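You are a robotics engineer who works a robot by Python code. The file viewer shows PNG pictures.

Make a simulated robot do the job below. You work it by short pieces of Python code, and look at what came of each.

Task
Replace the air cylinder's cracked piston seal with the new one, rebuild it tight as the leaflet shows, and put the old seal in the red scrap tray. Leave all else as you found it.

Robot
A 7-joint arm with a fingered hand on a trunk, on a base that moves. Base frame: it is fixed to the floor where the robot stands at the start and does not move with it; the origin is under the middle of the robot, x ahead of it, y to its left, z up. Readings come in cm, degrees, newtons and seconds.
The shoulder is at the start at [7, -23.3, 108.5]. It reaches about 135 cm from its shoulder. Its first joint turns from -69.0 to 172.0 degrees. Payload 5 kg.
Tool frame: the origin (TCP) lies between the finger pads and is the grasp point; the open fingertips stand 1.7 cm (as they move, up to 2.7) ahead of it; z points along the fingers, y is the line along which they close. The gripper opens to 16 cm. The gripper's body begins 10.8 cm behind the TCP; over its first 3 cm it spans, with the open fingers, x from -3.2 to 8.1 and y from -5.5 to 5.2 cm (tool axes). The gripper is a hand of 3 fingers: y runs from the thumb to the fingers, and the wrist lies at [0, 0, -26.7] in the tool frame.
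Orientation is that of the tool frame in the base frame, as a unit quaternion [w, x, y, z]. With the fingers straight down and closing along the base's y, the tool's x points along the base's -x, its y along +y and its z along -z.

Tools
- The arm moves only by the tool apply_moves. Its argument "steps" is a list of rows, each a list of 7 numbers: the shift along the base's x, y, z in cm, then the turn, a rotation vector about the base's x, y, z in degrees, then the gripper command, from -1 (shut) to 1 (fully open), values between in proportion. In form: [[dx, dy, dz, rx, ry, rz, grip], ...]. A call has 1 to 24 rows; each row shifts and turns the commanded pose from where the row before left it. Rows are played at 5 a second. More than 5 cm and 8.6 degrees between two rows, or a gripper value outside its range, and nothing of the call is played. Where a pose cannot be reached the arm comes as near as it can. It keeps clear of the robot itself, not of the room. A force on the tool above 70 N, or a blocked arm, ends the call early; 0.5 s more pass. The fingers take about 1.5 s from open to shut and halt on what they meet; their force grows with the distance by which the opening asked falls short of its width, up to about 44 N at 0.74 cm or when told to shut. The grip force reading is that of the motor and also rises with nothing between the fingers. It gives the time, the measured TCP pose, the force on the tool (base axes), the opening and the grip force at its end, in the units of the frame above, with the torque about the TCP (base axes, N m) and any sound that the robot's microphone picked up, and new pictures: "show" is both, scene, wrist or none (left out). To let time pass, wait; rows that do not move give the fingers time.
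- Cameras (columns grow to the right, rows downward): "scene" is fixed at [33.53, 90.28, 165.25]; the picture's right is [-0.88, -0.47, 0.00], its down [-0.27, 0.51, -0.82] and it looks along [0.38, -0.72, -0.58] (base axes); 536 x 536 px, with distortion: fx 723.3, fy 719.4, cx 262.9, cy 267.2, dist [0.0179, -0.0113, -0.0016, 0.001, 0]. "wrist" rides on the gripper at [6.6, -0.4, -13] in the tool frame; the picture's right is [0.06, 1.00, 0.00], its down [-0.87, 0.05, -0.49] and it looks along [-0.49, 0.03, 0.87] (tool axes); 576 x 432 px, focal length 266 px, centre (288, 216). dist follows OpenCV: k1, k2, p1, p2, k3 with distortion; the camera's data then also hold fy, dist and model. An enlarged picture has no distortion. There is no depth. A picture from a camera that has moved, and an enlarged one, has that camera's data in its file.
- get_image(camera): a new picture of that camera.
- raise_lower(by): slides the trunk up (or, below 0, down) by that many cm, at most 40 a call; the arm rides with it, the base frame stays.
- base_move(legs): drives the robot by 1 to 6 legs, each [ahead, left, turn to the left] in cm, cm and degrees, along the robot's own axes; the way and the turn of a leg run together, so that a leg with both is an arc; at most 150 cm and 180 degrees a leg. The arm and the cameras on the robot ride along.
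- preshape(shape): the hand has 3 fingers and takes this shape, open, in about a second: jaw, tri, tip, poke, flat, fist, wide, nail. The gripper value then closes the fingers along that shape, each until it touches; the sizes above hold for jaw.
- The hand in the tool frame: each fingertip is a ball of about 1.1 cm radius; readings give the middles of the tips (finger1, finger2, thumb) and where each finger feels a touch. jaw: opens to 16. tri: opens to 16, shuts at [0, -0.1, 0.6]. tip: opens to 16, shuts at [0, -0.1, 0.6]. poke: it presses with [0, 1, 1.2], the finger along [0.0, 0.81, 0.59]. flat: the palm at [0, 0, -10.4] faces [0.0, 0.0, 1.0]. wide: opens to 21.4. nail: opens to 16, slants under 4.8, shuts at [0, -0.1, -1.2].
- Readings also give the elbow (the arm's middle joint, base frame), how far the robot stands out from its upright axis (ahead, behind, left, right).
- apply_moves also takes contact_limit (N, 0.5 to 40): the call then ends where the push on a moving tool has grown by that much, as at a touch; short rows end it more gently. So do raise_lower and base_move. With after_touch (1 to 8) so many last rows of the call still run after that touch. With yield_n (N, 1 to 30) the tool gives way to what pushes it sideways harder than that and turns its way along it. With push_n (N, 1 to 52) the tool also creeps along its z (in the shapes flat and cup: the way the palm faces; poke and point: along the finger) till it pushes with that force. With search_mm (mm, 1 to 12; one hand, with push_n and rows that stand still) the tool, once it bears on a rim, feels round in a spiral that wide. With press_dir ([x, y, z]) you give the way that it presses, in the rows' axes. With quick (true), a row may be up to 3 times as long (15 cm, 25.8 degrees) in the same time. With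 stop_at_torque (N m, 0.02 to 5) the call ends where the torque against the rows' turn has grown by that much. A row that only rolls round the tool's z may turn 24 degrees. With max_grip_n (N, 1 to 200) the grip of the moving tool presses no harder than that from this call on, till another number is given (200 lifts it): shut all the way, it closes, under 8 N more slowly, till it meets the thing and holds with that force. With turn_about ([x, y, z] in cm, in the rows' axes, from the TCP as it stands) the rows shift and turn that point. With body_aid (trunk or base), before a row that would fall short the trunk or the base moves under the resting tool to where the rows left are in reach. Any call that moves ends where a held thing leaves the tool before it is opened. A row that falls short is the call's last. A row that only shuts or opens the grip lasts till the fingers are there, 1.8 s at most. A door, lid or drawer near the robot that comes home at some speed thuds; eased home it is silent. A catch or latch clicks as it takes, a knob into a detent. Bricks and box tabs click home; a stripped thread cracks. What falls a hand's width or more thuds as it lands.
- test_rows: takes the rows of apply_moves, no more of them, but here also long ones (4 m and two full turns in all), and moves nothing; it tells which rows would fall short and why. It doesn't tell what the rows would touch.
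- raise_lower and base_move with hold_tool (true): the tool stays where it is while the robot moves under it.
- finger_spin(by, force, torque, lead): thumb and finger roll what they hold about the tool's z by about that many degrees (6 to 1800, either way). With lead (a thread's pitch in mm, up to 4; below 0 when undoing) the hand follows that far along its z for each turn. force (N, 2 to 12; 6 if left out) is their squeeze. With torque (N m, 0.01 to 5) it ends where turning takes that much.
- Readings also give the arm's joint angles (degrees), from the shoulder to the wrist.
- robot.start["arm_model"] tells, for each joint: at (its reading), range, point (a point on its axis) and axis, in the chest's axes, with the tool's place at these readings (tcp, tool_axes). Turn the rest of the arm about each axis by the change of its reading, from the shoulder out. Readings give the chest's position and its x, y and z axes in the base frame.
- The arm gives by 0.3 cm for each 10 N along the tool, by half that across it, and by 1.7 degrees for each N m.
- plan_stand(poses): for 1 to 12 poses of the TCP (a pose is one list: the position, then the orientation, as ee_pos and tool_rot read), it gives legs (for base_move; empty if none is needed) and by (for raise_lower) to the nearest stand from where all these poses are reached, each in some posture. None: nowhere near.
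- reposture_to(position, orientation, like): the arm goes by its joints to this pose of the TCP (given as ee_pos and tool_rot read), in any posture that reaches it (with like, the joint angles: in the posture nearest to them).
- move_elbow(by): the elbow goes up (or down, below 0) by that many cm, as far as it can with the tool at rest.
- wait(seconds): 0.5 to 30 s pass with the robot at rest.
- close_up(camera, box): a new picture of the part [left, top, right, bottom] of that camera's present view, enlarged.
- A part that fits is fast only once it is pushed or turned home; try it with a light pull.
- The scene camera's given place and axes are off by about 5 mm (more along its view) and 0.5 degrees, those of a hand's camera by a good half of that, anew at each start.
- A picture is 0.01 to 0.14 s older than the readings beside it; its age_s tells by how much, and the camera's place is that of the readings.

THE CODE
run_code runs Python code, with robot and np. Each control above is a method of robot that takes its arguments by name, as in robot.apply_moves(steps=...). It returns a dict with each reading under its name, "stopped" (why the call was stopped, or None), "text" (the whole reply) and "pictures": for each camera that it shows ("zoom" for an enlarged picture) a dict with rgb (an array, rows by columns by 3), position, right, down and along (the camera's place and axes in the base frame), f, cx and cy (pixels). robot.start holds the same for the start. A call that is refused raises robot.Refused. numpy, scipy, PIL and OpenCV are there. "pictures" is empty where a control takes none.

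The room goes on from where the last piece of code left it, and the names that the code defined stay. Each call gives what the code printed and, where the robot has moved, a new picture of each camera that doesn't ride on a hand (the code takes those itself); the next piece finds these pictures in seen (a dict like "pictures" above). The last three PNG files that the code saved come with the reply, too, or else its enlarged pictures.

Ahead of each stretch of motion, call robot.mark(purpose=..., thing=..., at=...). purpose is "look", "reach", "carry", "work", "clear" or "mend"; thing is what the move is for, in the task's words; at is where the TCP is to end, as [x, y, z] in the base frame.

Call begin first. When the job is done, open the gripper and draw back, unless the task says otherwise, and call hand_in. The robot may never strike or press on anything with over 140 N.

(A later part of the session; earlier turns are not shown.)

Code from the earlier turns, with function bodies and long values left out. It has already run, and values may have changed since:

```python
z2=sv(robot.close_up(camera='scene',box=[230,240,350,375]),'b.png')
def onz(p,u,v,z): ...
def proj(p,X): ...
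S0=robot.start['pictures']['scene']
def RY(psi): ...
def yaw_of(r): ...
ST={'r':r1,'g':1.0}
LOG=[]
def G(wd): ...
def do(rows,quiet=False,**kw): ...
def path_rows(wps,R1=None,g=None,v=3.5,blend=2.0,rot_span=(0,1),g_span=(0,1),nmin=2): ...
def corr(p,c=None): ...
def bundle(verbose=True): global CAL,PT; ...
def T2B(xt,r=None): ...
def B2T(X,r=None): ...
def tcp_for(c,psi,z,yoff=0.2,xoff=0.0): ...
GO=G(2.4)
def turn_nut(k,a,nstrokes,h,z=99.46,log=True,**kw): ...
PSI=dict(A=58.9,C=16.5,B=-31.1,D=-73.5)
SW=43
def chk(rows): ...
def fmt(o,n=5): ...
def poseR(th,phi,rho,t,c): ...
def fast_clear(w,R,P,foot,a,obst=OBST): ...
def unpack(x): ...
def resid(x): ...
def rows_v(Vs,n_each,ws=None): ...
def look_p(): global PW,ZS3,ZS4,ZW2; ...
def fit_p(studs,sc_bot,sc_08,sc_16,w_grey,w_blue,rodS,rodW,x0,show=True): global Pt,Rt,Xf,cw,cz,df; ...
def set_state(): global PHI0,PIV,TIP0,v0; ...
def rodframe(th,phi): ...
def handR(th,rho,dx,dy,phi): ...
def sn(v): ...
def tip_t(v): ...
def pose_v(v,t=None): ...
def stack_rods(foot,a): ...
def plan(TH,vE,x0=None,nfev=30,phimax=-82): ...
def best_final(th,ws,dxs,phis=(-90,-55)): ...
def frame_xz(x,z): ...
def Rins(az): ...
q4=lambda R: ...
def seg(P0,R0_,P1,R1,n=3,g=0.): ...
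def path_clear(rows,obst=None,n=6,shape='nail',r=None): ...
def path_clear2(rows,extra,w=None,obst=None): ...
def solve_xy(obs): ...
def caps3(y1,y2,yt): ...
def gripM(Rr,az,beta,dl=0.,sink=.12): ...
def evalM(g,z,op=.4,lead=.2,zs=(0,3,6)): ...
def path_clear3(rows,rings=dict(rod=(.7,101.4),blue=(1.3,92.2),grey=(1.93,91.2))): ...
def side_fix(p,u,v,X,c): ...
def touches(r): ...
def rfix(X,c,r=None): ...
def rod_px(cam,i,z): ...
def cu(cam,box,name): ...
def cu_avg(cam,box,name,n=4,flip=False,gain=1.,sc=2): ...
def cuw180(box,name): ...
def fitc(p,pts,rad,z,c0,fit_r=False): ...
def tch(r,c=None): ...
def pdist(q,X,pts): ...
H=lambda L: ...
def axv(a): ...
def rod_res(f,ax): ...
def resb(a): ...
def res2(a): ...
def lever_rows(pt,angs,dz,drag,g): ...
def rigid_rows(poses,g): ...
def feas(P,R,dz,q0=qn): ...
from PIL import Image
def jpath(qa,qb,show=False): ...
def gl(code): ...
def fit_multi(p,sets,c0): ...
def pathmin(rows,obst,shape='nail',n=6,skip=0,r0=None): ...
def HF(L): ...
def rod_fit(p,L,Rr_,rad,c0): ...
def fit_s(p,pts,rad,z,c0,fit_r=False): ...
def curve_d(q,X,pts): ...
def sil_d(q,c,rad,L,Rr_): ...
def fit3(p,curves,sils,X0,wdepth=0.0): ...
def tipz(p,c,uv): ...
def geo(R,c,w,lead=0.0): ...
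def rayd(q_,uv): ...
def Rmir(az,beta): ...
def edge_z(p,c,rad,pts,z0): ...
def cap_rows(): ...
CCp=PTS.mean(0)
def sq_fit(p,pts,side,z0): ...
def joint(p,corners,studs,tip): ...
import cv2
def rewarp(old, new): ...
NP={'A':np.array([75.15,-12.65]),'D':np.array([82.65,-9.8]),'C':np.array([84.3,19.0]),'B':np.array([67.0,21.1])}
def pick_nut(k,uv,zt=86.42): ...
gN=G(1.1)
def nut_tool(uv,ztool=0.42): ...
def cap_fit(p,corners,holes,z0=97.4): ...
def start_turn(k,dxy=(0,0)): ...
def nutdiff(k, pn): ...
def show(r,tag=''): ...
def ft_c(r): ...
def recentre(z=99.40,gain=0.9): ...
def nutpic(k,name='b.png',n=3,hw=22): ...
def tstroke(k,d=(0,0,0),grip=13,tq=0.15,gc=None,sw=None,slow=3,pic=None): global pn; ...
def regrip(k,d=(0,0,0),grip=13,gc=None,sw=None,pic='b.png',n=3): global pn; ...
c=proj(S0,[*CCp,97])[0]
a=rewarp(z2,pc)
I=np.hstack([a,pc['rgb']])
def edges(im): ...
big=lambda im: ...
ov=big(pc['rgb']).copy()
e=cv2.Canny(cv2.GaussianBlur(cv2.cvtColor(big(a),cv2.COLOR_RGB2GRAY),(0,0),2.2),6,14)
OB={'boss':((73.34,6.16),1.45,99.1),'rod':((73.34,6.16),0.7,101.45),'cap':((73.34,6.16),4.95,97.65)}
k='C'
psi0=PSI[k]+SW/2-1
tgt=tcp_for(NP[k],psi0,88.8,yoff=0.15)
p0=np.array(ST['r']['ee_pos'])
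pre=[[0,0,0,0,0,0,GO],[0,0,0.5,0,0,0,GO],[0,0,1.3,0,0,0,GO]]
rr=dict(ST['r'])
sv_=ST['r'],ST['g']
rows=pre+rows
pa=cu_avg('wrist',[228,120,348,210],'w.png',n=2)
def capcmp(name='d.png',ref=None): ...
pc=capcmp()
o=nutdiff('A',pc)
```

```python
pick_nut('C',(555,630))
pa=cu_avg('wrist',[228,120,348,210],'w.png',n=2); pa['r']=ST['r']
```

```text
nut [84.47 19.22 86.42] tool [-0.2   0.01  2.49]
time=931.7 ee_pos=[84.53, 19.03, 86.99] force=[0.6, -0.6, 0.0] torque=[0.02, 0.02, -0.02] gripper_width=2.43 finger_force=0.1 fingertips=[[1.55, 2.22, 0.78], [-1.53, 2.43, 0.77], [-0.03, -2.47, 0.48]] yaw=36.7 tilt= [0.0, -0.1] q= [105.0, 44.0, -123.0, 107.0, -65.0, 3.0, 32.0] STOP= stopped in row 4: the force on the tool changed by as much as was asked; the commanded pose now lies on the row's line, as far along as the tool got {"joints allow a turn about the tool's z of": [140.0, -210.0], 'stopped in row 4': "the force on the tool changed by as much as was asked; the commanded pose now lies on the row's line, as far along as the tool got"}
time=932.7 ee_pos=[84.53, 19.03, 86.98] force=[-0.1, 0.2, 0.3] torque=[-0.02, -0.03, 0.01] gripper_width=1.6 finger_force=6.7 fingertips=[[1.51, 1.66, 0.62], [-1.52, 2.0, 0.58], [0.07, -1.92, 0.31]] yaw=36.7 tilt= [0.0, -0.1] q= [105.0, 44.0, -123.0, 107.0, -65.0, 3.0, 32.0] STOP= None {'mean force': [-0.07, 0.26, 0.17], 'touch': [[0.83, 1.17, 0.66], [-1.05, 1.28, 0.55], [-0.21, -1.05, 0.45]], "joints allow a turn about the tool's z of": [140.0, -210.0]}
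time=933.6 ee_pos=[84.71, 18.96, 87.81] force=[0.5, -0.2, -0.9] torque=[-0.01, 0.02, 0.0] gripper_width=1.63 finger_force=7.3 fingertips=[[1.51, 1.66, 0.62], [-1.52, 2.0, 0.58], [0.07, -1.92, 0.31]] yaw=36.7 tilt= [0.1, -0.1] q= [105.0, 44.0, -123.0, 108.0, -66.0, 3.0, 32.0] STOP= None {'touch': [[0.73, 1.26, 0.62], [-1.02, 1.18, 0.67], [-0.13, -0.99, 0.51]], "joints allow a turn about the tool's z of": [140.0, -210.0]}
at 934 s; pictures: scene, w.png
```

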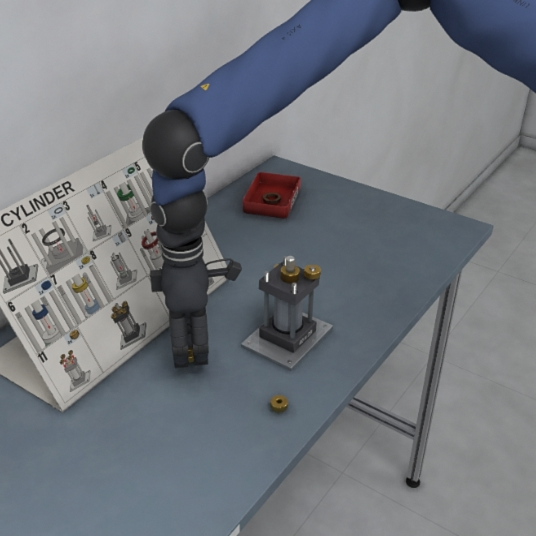

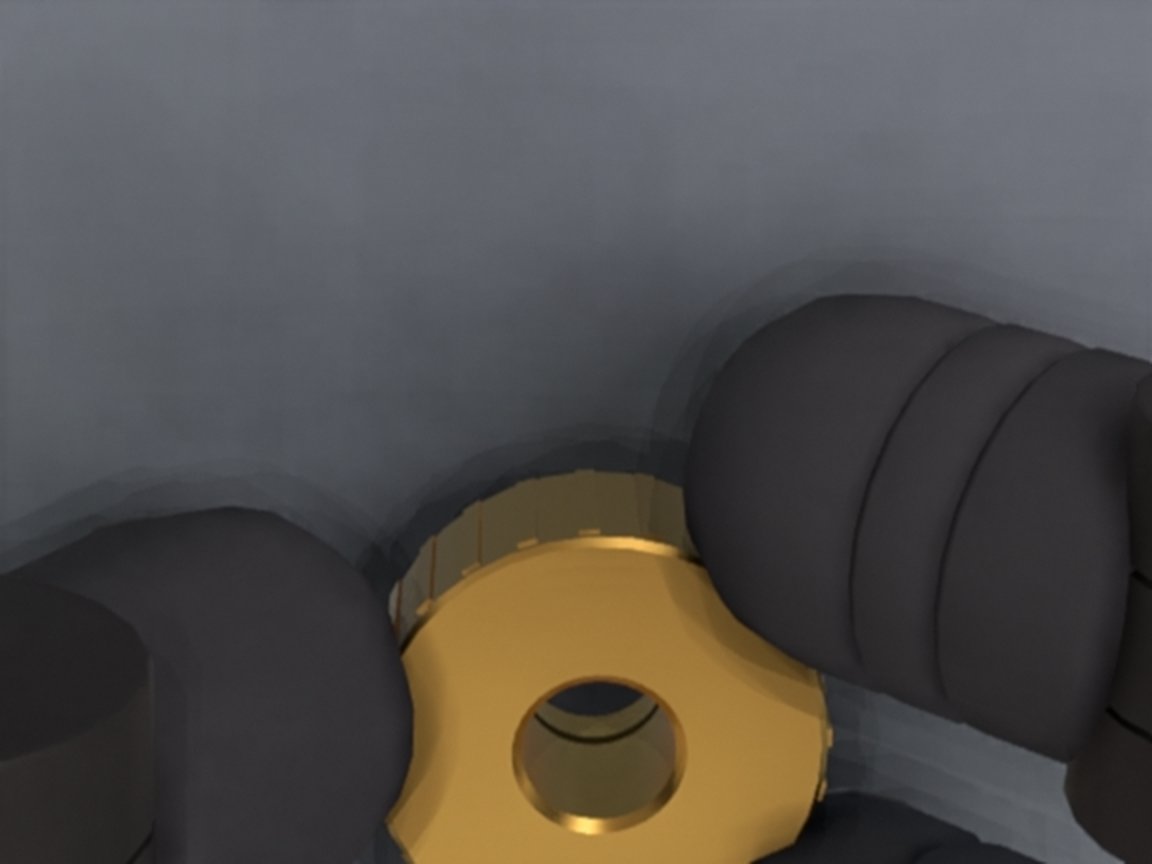

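```python
nt=nut_tool((600,754),ztool=0.5); print(np.round(nt,2))
tgt=tcp_for(PT[k][:2]+np.array([0.05,0.0]),psi0,101.65,yoff=nt[1],xoff=nt[0]); print(tgt)
p0=np.array(ST['r']['ee_pos'])
rows=path_rows([[p0[0]-0.5,p0[1]-0.5,103.2],[tgt[0],tgt[1],103.2],tgt],R1=RY(psi0),v=2.6,blend=[7,1.2])
OB['nutA']=(tuple(PT['A'][:2]),1.35,99.2)
print(len(rows),chk(rows)); print(pathmin(rows,OB,shape='tip'))
robot.mark(purpose="carry",thing="nut",at=[round(x,1) for x in tgt])
r=do(rows)
pa=cu_avg('wrist',[198,100,378,235],'w.png',n=3); pa['r']=ST['r']
pn=nutpic('C','b.png',hw=30)
```

```text
[0.02 0.41 0.5 ]
[ 76.58407062   8.08817451 101.65      ]
14 True
rod=0.88@13(f1d) boss=1.02@13(f1n) studC=1.29@13(f1n) C=1.31@13(f1n) table=1.52@0(f1n) cap=2.24@13(f1n)
time=936.8 ee_pos=[76.42, 8.04, 101.53] force=[-0.4, -0.8, -0.6] torque=[-0.01, -0.02, -0.03] gripper_width=1.63 finger_force=7.1 fingertips=[[1.51, 1.66, 0.62], [-1.52, 2.0, 0.58], [0.07, -1.92, 0.31]] yaw=36.7 tilt= [0.0, -0.1] q= [120.0, 59.0, -122.0, 121.0, -78.0, 10.0, 29.0] STOP= None {'touch': [[0.77, 1.27, 0.58], [-1.06, 1.17, 0.55], [-0.16, -1.03, 0.55]], "joints allow a turn about the tool's z of": [140.0, -200.0]}
at 937 s; pictures: scene, w.png, b.png
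```

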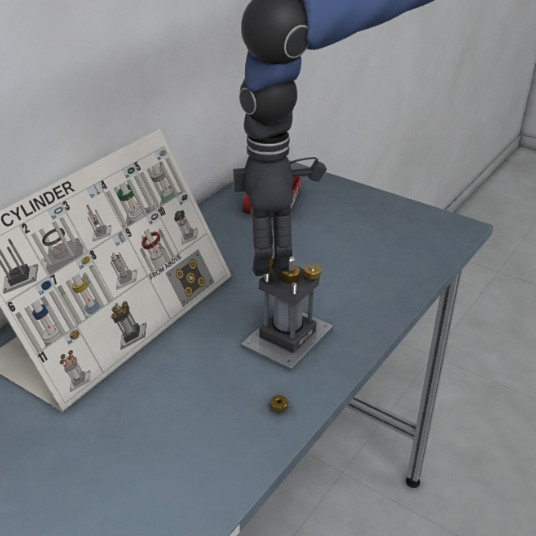

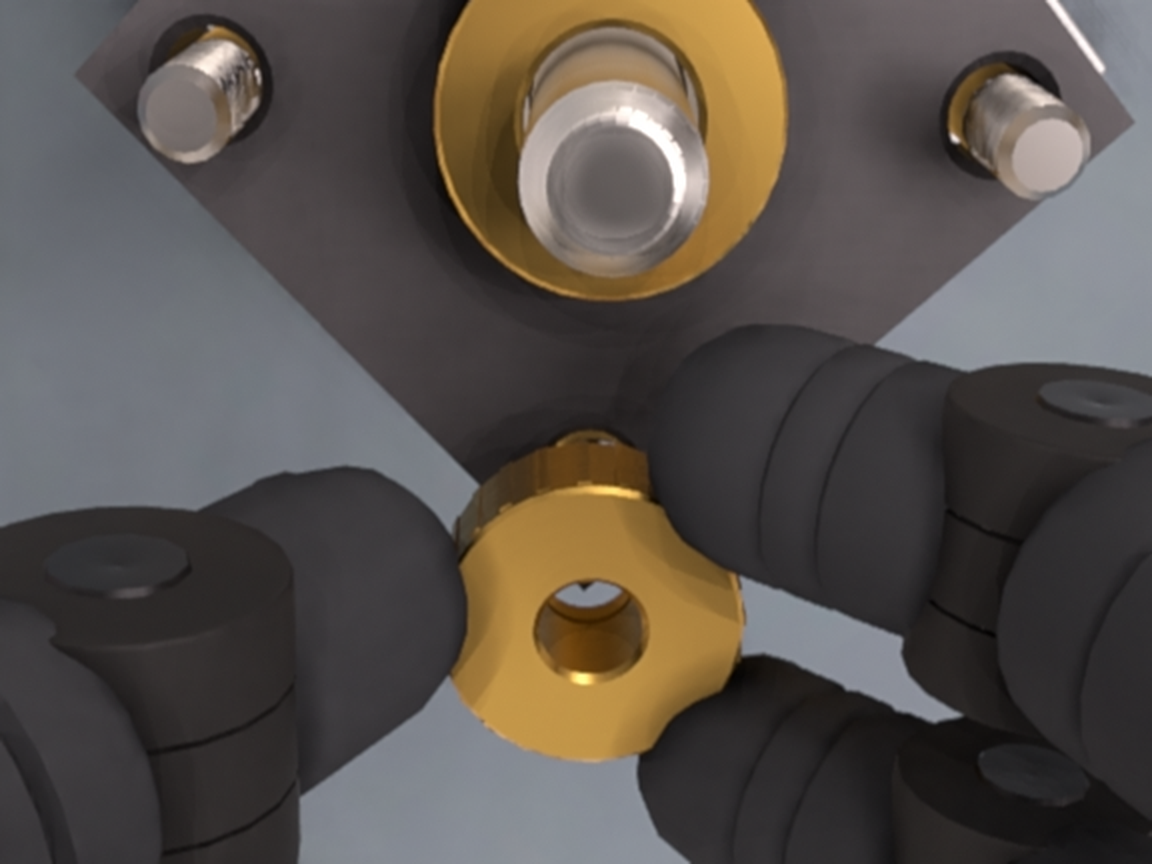

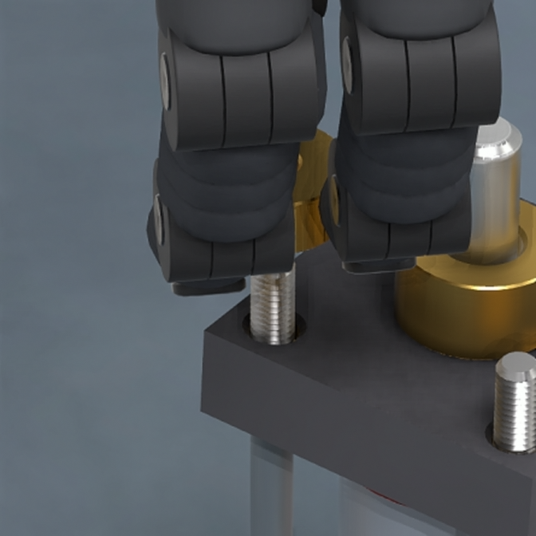

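```python
q_=corr(pa)
def studs_from(q_,uv1,uv2,L=np.linalg.norm(PT['B'][:2]-PT['D'][:2])):
    zs=np.arange(98,100.5,0.01); d=[np.linalg.norm(onz(q_,*H([uv1])[0],z)-onz(q_,*H([uv2])[0],z)) for z in zs]
    z=zs[np.argmin(abs(np.array(d)-L))]; return onz(q_,*H([uv1])[0],z),onz(q_,*H([uv2])[0],z)
D_,B_=studs_from(q_,(181,117),(1047,156)); print(np.round(D_,2),np.round(B_,2))
for z in (D_[2],99.15):
    D_,B_=onz(q_,*H([(181,117)])[0],z),onz(q_,*H([(1047,156)])[0],z)
    c_=(D_+B_)/2; v=(B_-D_)[:2]/2; v=v/np.linalg.norm(v)*3.695; C_=c_[:2]+np.array([v[1],-v[0]]); print(z,'centre',np.round(c_,2),'C',np.round(C_,2))
print('corner',np.round(onz(q_,*H([(585,589)])[0],97.7),2), 'nominal',np.round(CCp+4.95*np.array([np.cos(np.radians(37.5)),np.sin(np.radians(37.5))]),2))
print('rod',np.round(onz(q_,*H([(614,180)])[0],101.37),2))
for zt in (0.42,0.5,0.58):
    X=onz(q_,*H([(591,632)])[0],ST['r']['ee_pos'][2]-zt); e1=onz(q_,*H([(448,630)])[0],X[2]); e2=onz(q_,*H([(744,625)])[0],X[2]); print('nut',zt,np.round(X,2),np.round(B2T(X),2),np.linalg.norm(e1-e2))
```

```text
[75.63  3.33 99.21] [71.16  9.2  99.21]
99.21000000000062 centre [73.39  6.27 99.21] C [76.33  8.51]
99.15 centre [73.4   6.28 99.15] C [76.34  8.52]
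corner [77.31  9.23 97.7 ] nominal [77.26  9.17]
rod [ 73.39   6.15 101.37]
nut 0.42 [ 76.43   8.49 101.11] [-0.28  0.36  0.42] 2.5528579729093854
nut 0.5 [ 76.46   8.52 101.03] [-0.32  0.36  0.5 ] 2.56828211295712
nut 0.58 [ 76.49   8.54 100.95] [-0.35  0.36  0.58] 2.583706253004836
at 937 s; pictures: none, as the robot has not moved
```

```python
print(q_['position'],pa['position'], ST['r']['ee_pos'], T2B([6.6,-0.4,-13]))
cz=q_['position'][2]
for dz in (13.4,13.5,13.6):
    X=onz(q_,*H([(591,632)])[0],cz-dz); print(dz,np.round(X,2))
# earlier picture of nut on the table for scale
print([ (r['time'],r['ee_pos']) for r in LOG[-5:]])
```

```text
[ 71.64019115   4.16416993 114.35084436] [ 71.33   3.87 114.57] [76.42, 8.04, 101.53] [ 71.36099459   3.79744804 114.53489205]
13.4 [ 76.49   8.54 100.95]
13.5 [ 76.52   8.57 100.85]
13.6 [ 76.56   8.61 100.75]
[(929.9, [84.31, 19.09, 88.91]), (931.7, [84.53, 19.03, 86.99]), (932.7, [84.53, 19.03, 86.98]), (933.6, [84.71, 18.96, 87.81]), (936.8, [76.42, 8.04, 101.53])]
at 937 s; pictures: none, as the robot has not moved
```

```python
robot.mark(purpose="carry",thing="nut",at=[76.4,8.1,99.7])
r=do([[-0.14,-0.03,-0.35,0,0,0,gN],[0,0,-0.45,0,0,0,gN],[0,0,-0.4,0,0,0,gN],[0,0,-0.3,0,0,0,gN],[0,0,-0.2,0,0,0,gN],[0,0,-0.15,0,0,0,gN],[0,0,-0.1,0,0,0,gN],[0,0,-0.1,0,0,0,gN],[0,0,-0.1,0,0,0,gN]],contact_limit=3)
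pa=cu_avg('wrist',[228,120,348,210],'w.png',n=2); pa['r']=ST['r']
pn=nutpic('C','b.png',hw=30)
```

```text
time=939.0 ee_pos=[76.36, 8.22, 99.85] force=[1.8, 2.1, -1.0] torque=[0.03, 0.02, -0.01] gripper_width=1.45 finger_force=7.4 fingertips=[[1.57, 1.62, 0.67], [-1.45, 1.88, 0.73], [0.0, -1.99, 0.43]] yaw=36.7 tilt= [0.1, -0.1] q= [119.0, 59.0, -122.0, 121.0, -77.0, 8.0, 29.0] STOP= stopped in row 8: the force on the tool changed by as much as was asked; the commanded pose now lies on the row's line, as far along as the tool got {'touch': [[0.81, 1.14, 0.58], [-1.0, 1.16, 0.73], [-0.21, -0.99, 0.44]], "joints allow a turn about the tool's z of": [140.0, -200.0], 'stopped in row 8': "the force on the tool changed by as much as was asked; the commanded pose now lies on the row's line, as far along as the tool got"}
at 939 s; pictures: scene, w.png, b.png
```

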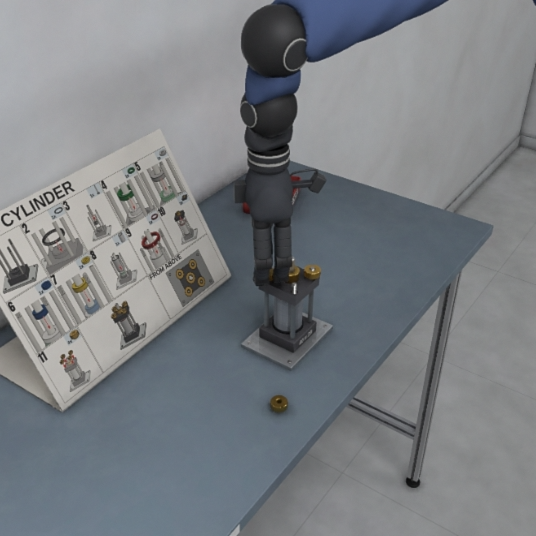

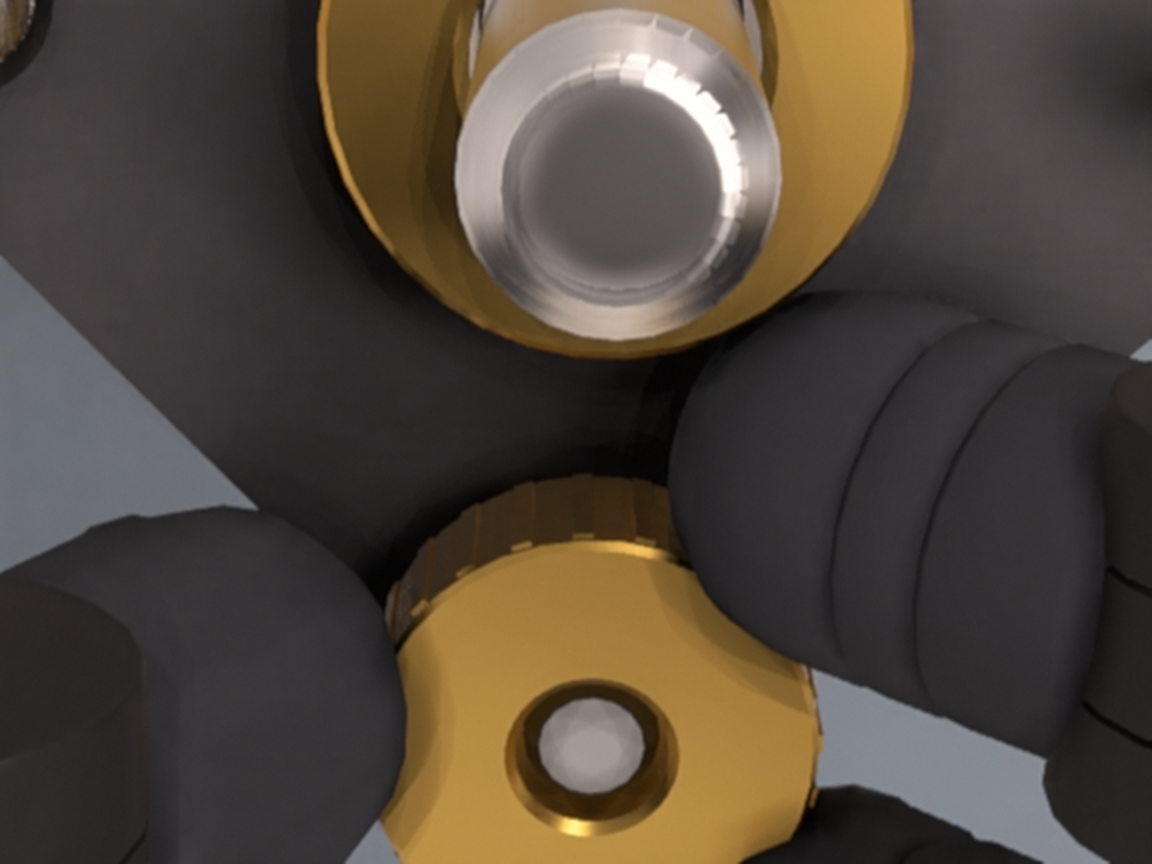

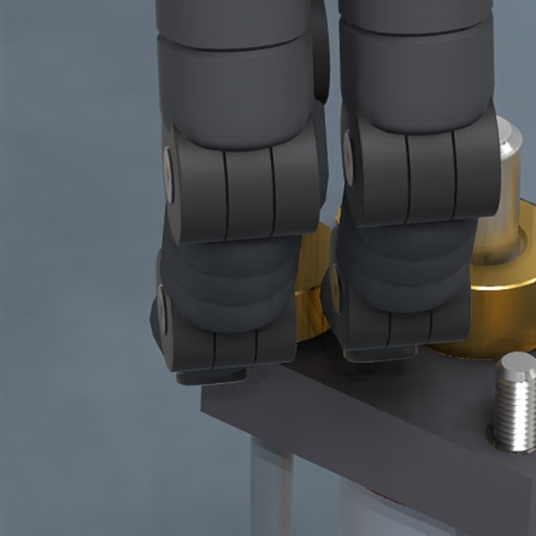

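```python
def start_turn(k,dxy=(0,0),dz=-0.03):
    robot.mark(purpose="work",thing="nut",at=[round(PT[k][0],1),round(PT[k][1],1),99.4])
    a=(PSI[k]-SW/2)-yaw_of(ST['r']); a=(a+180)%360-180
    r=do([[dxy[0],dxy[1],dz,0,0,a*0.3,gN],[0,0,0,0,0,a*0.42,gN],[0,0,0,0,0,a*0.28,gN]],max_grip_n=13,quiet=True); show(r); return r
r=start_turn('C',(0.05,0.05),-0.12)
pa=cu_avg('wrist',[228,120,348,210],'w.png',n=2); pa['r']=ST['r']
pn=nutpic('C','b.png',hw=30)
```

```text
940.0 [76.24, 8.12, 99.75] yaw -4.9 F [-5.5, -0.1, -0.4] Tz 0.02 w 1.51 ff 13.0 c [-0.08  0.25] R 2.15
at 940 s; pictures: scene, w.png, b.png
```

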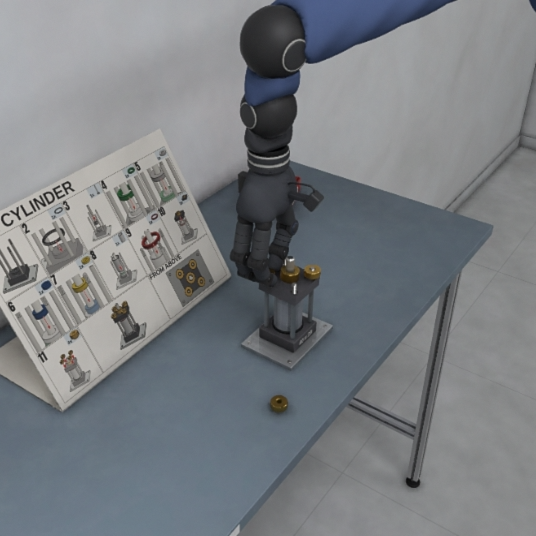

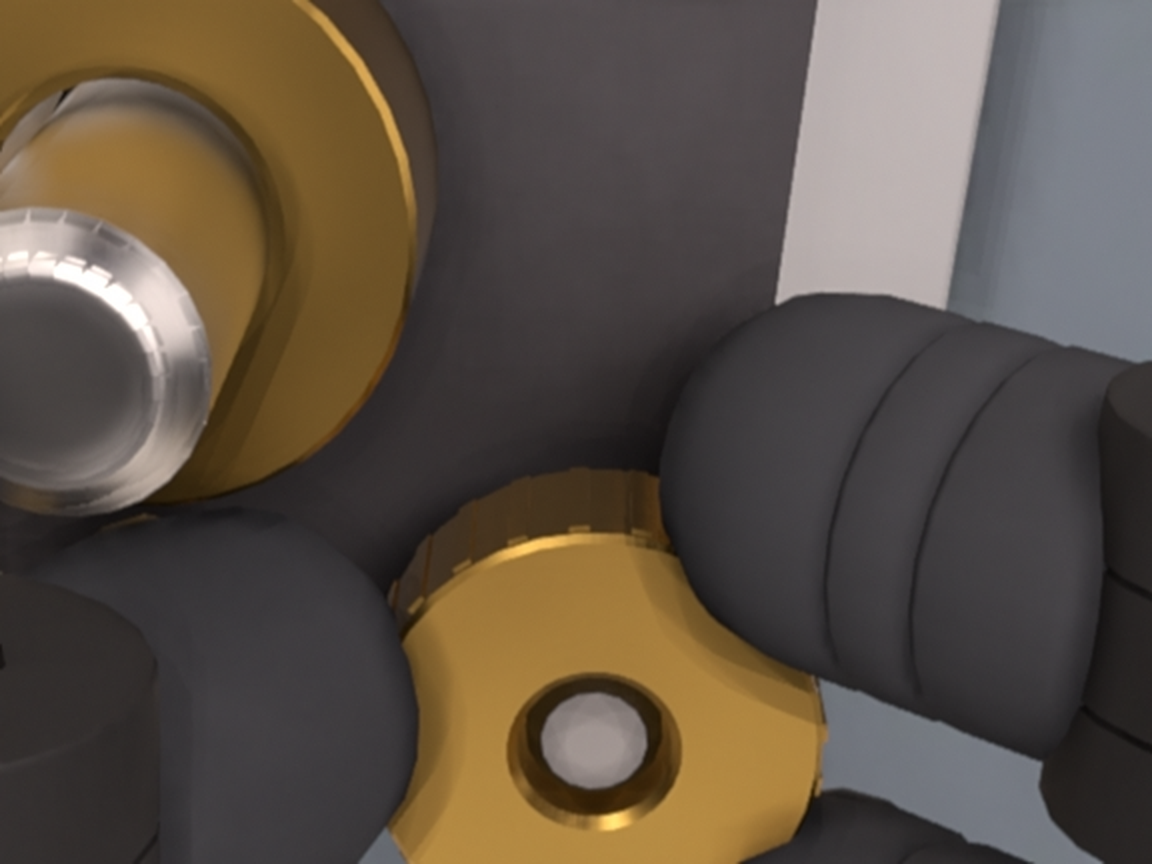

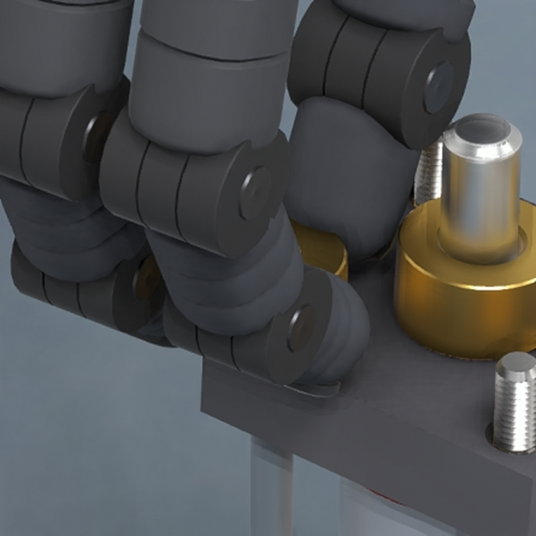

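```python
h=99.2; NS=1
h=turn_nut('C',-SW,9,h,z=99.6); NS+=9
pa=cu_avg('wrist',[228,120,348,210],'w.png',n=2); pa['r']=ST['r']
pc=capcmp()
```

```text
t=945.3 h~99.16 pos=[76.49, 8.07, 99.53] F=[-1.1, -3.7, 0.6] Tz=0.04 ff=12.8 yaw=-5.0 est=[[-0.12, 0.12], [-0.11, 0.3]] stop=None
t=950.5 h~99.13 pos=[76.5, 8.26, 99.48] F=[-1.9, -1.7, -0.6] Tz=0.03 ff=13.0 yaw=-5.0 est=[[0.17, 0.26], [0.1, 0.36]] stop=None
t=955.8 h~99.09 pos=[76.4, 8.25, 99.71] F=[-2.1, -2.1, -0.5] Tz=0.03 ff=13.3 yaw=-4.9 est=[[0.21, 0.09], [0.13, 0.17]] stop=None
at 957 s; pictures: scene, w.png, b0.png, d.png
```

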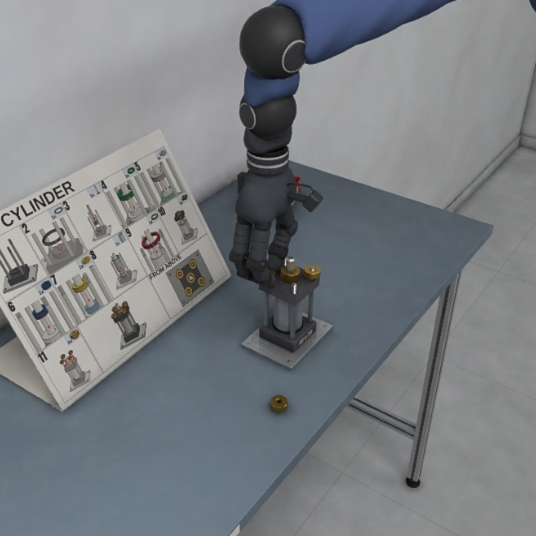

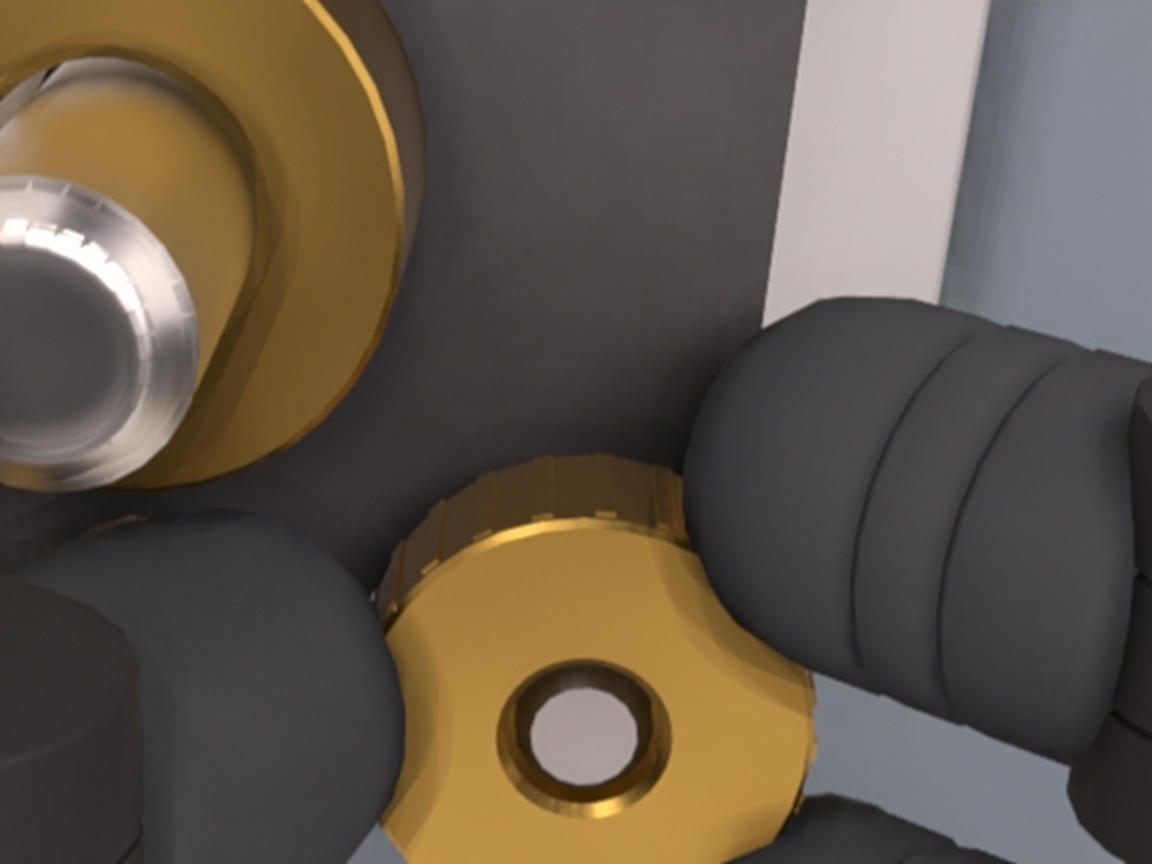

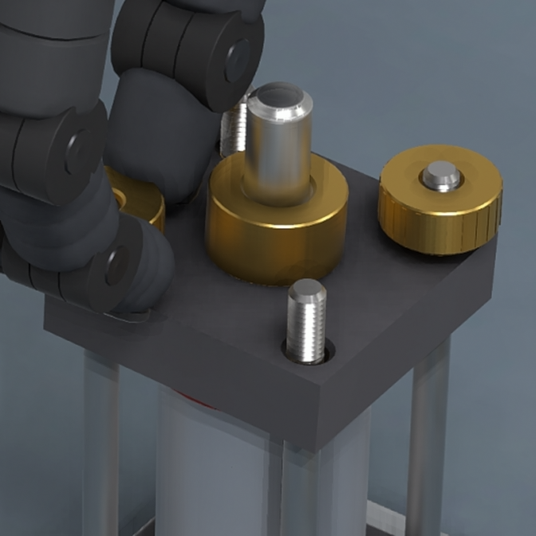

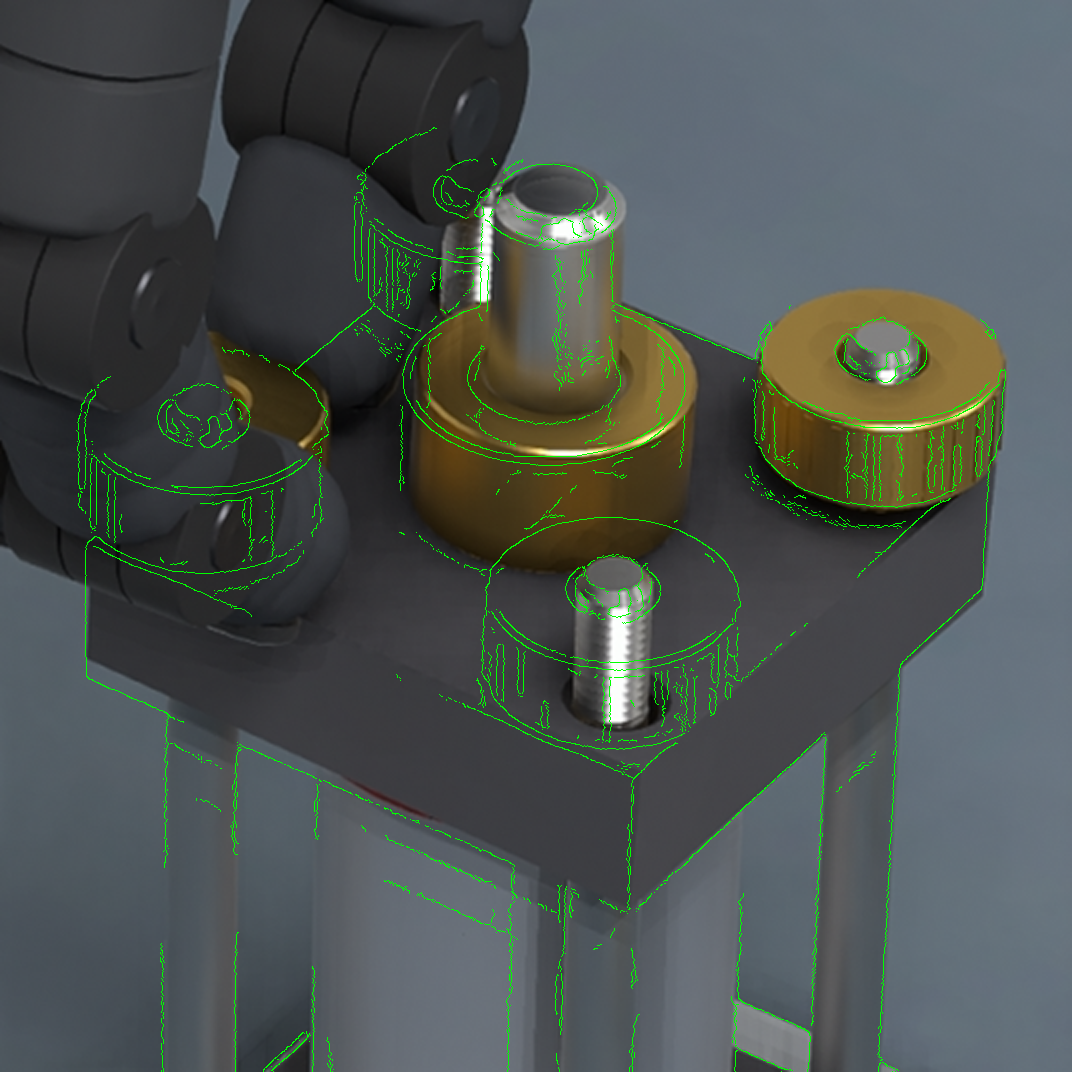

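```python
h=turn_nut('C',-SW,3,h,z=99.55); NS+=3
if abs(ST['r']['torque'][2])<0.15: h=turn_nut('C',-SW,3,h,z=99.52); NS+=3
if abs(ST['r']['torque'][2])<0.15: h=turn_nut('C',-SW,3,h,z=99.48); NS+=3
print(NS,[r.get('heard') for r in LOG[-3:]])
pa=cu_avg('wrist',[228,120,348,210],'w.png',n=2); pa['r']=ST['r']
pc=capcmp()
```

```text
t=962.0 h~99.06 pos=[76.3, 8.14, 99.47] F=[-2.0, -1.4, -0.1] Tz=0.0 ff=13.2 yaw=-5.0 est=[[0.06, -0.04], [0.11, 0.26]] stop=None
t=967.2 h~99.02 pos=[76.25, 8.14, 99.49] F=[-4.5, 0.3, 0.1] Tz=0.02 ff=13.5 yaw=-4.7 est=[[0.02, 0.0], [0.03, 0.28]] stop=None
t=972.7 h~98.99 pos=[76.35, 8.19, 99.42] F=[-1.7, -2.8, -0.8] Tz=0.05 ff=13.2 yaw=-5.3 est=[[-0.1, 0.14], [0.1, 0.34]] stop=None
19 [None, None, None]
at 973 s; pictures: scene, w.png, b0.png, d.png
```

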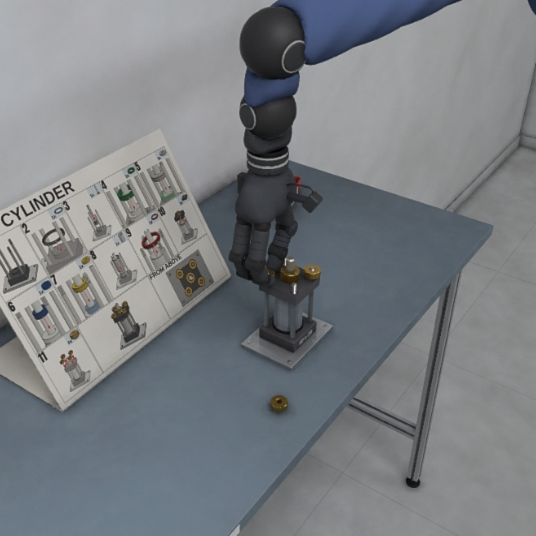

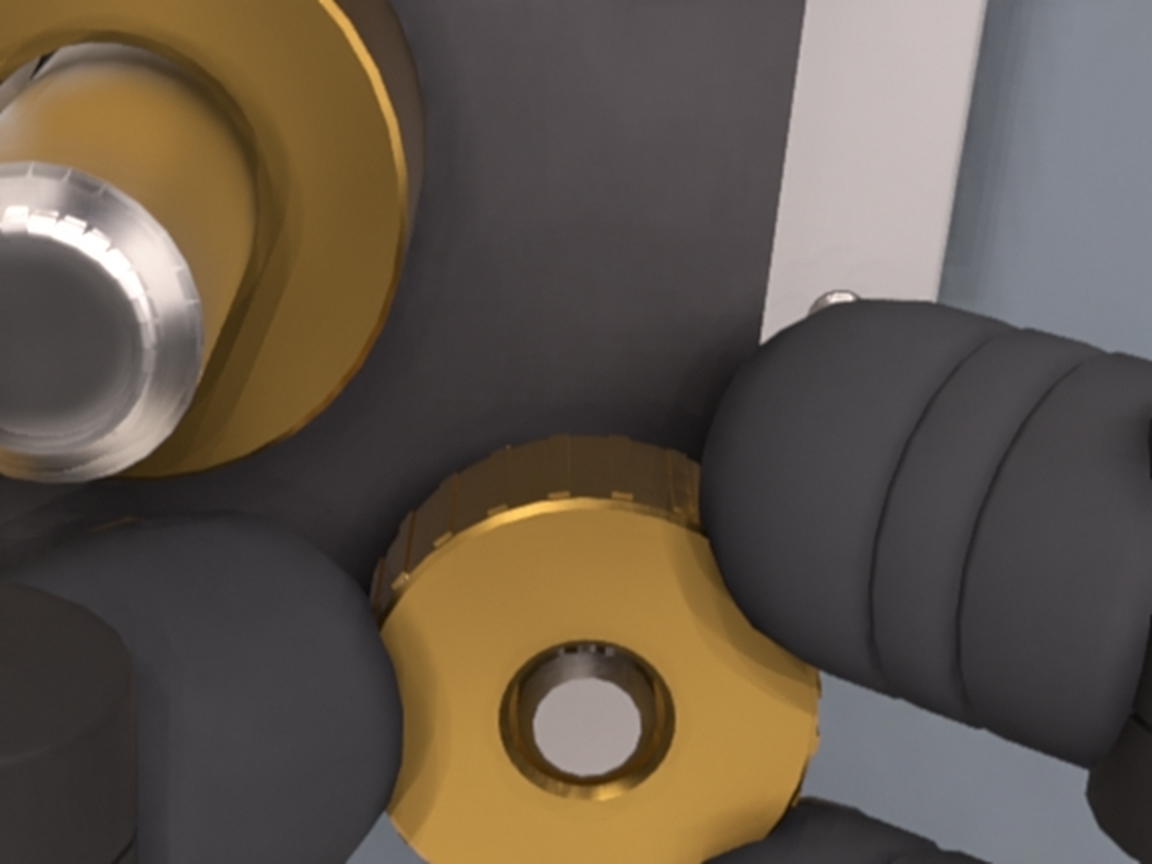

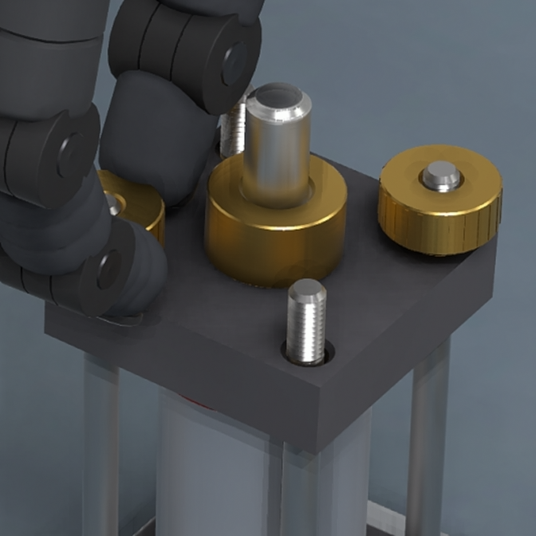

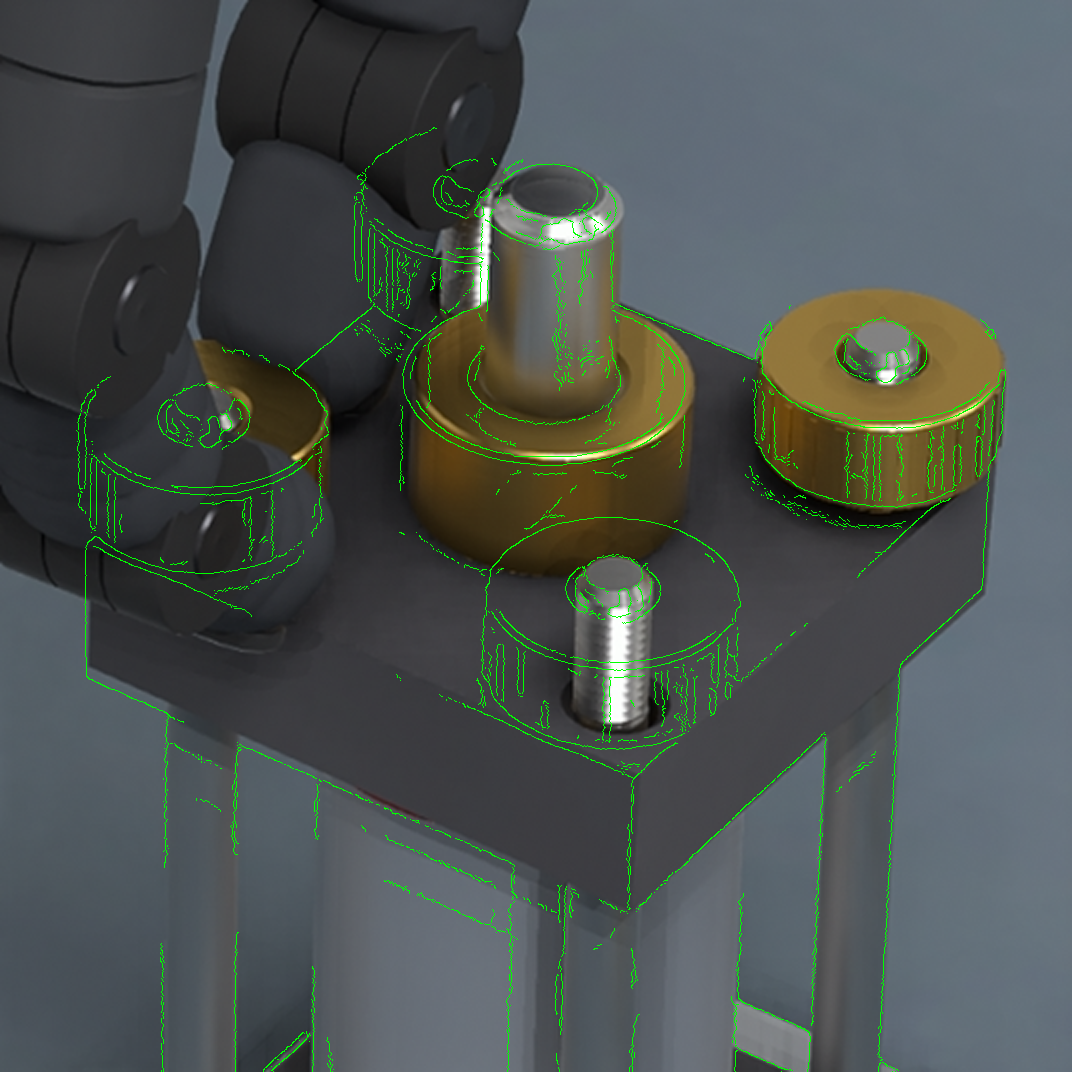

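```python
for z_ in (99.45,99.42,99.40):
    if abs(ST['r']['torque'][2])<0.15: h=turn_nut('C',-SW,3,h,z=z_); NS+=3
print(NS,[r.get('heard') for r in LOG[-3:]])
pa=cu_avg('wrist',[228,120,348,210],'w.png',n=2); pa['r']=ST['r']
pc=capcmp(); o=nutdiff('C',pc); print(np.round(o[1]-o[0],3)); o=nutdiff('A',pc); print(np.round(o[1]-o[0],3))
```

```text
t=977.9 h~98.95 pos=[76.36, 8.34, 99.47] F=[-2.2, -2.3, -0.4] Tz=0.04 ff=13.2 yaw=-5.0 est=[[0.11, 0.11], [0.22, 0.25]] stop=None
t=983.1 h~98.91 pos=[76.41, 8.12, 99.51] F=[-5.6, -1.5, 0.7] Tz=0.05 ff=12.8 yaw=-4.9 est=[[-0.1, -0.08], [0.01, 0.16]] stop=None
t=988.3 h~98.88 pos=[76.43, 8.17, 99.31] F=[-2.3, -1.9, 0.4] Tz=0.03 ff=13.3 yaw=-5.2 est=[[-0.02, 0.03], [0.12, 0.32]] stop=None
28 [None, None, None]
[   nan -0.116 -0.062    nan    nan    nan    nan    nan    nan]
[-0.04  -0.036 -0.04  -0.042 -0.03  -0.03  -0.036 -0.05  -0.05 ]
at 988 s; pictures: scene, w.png, b0.png, d.png
```

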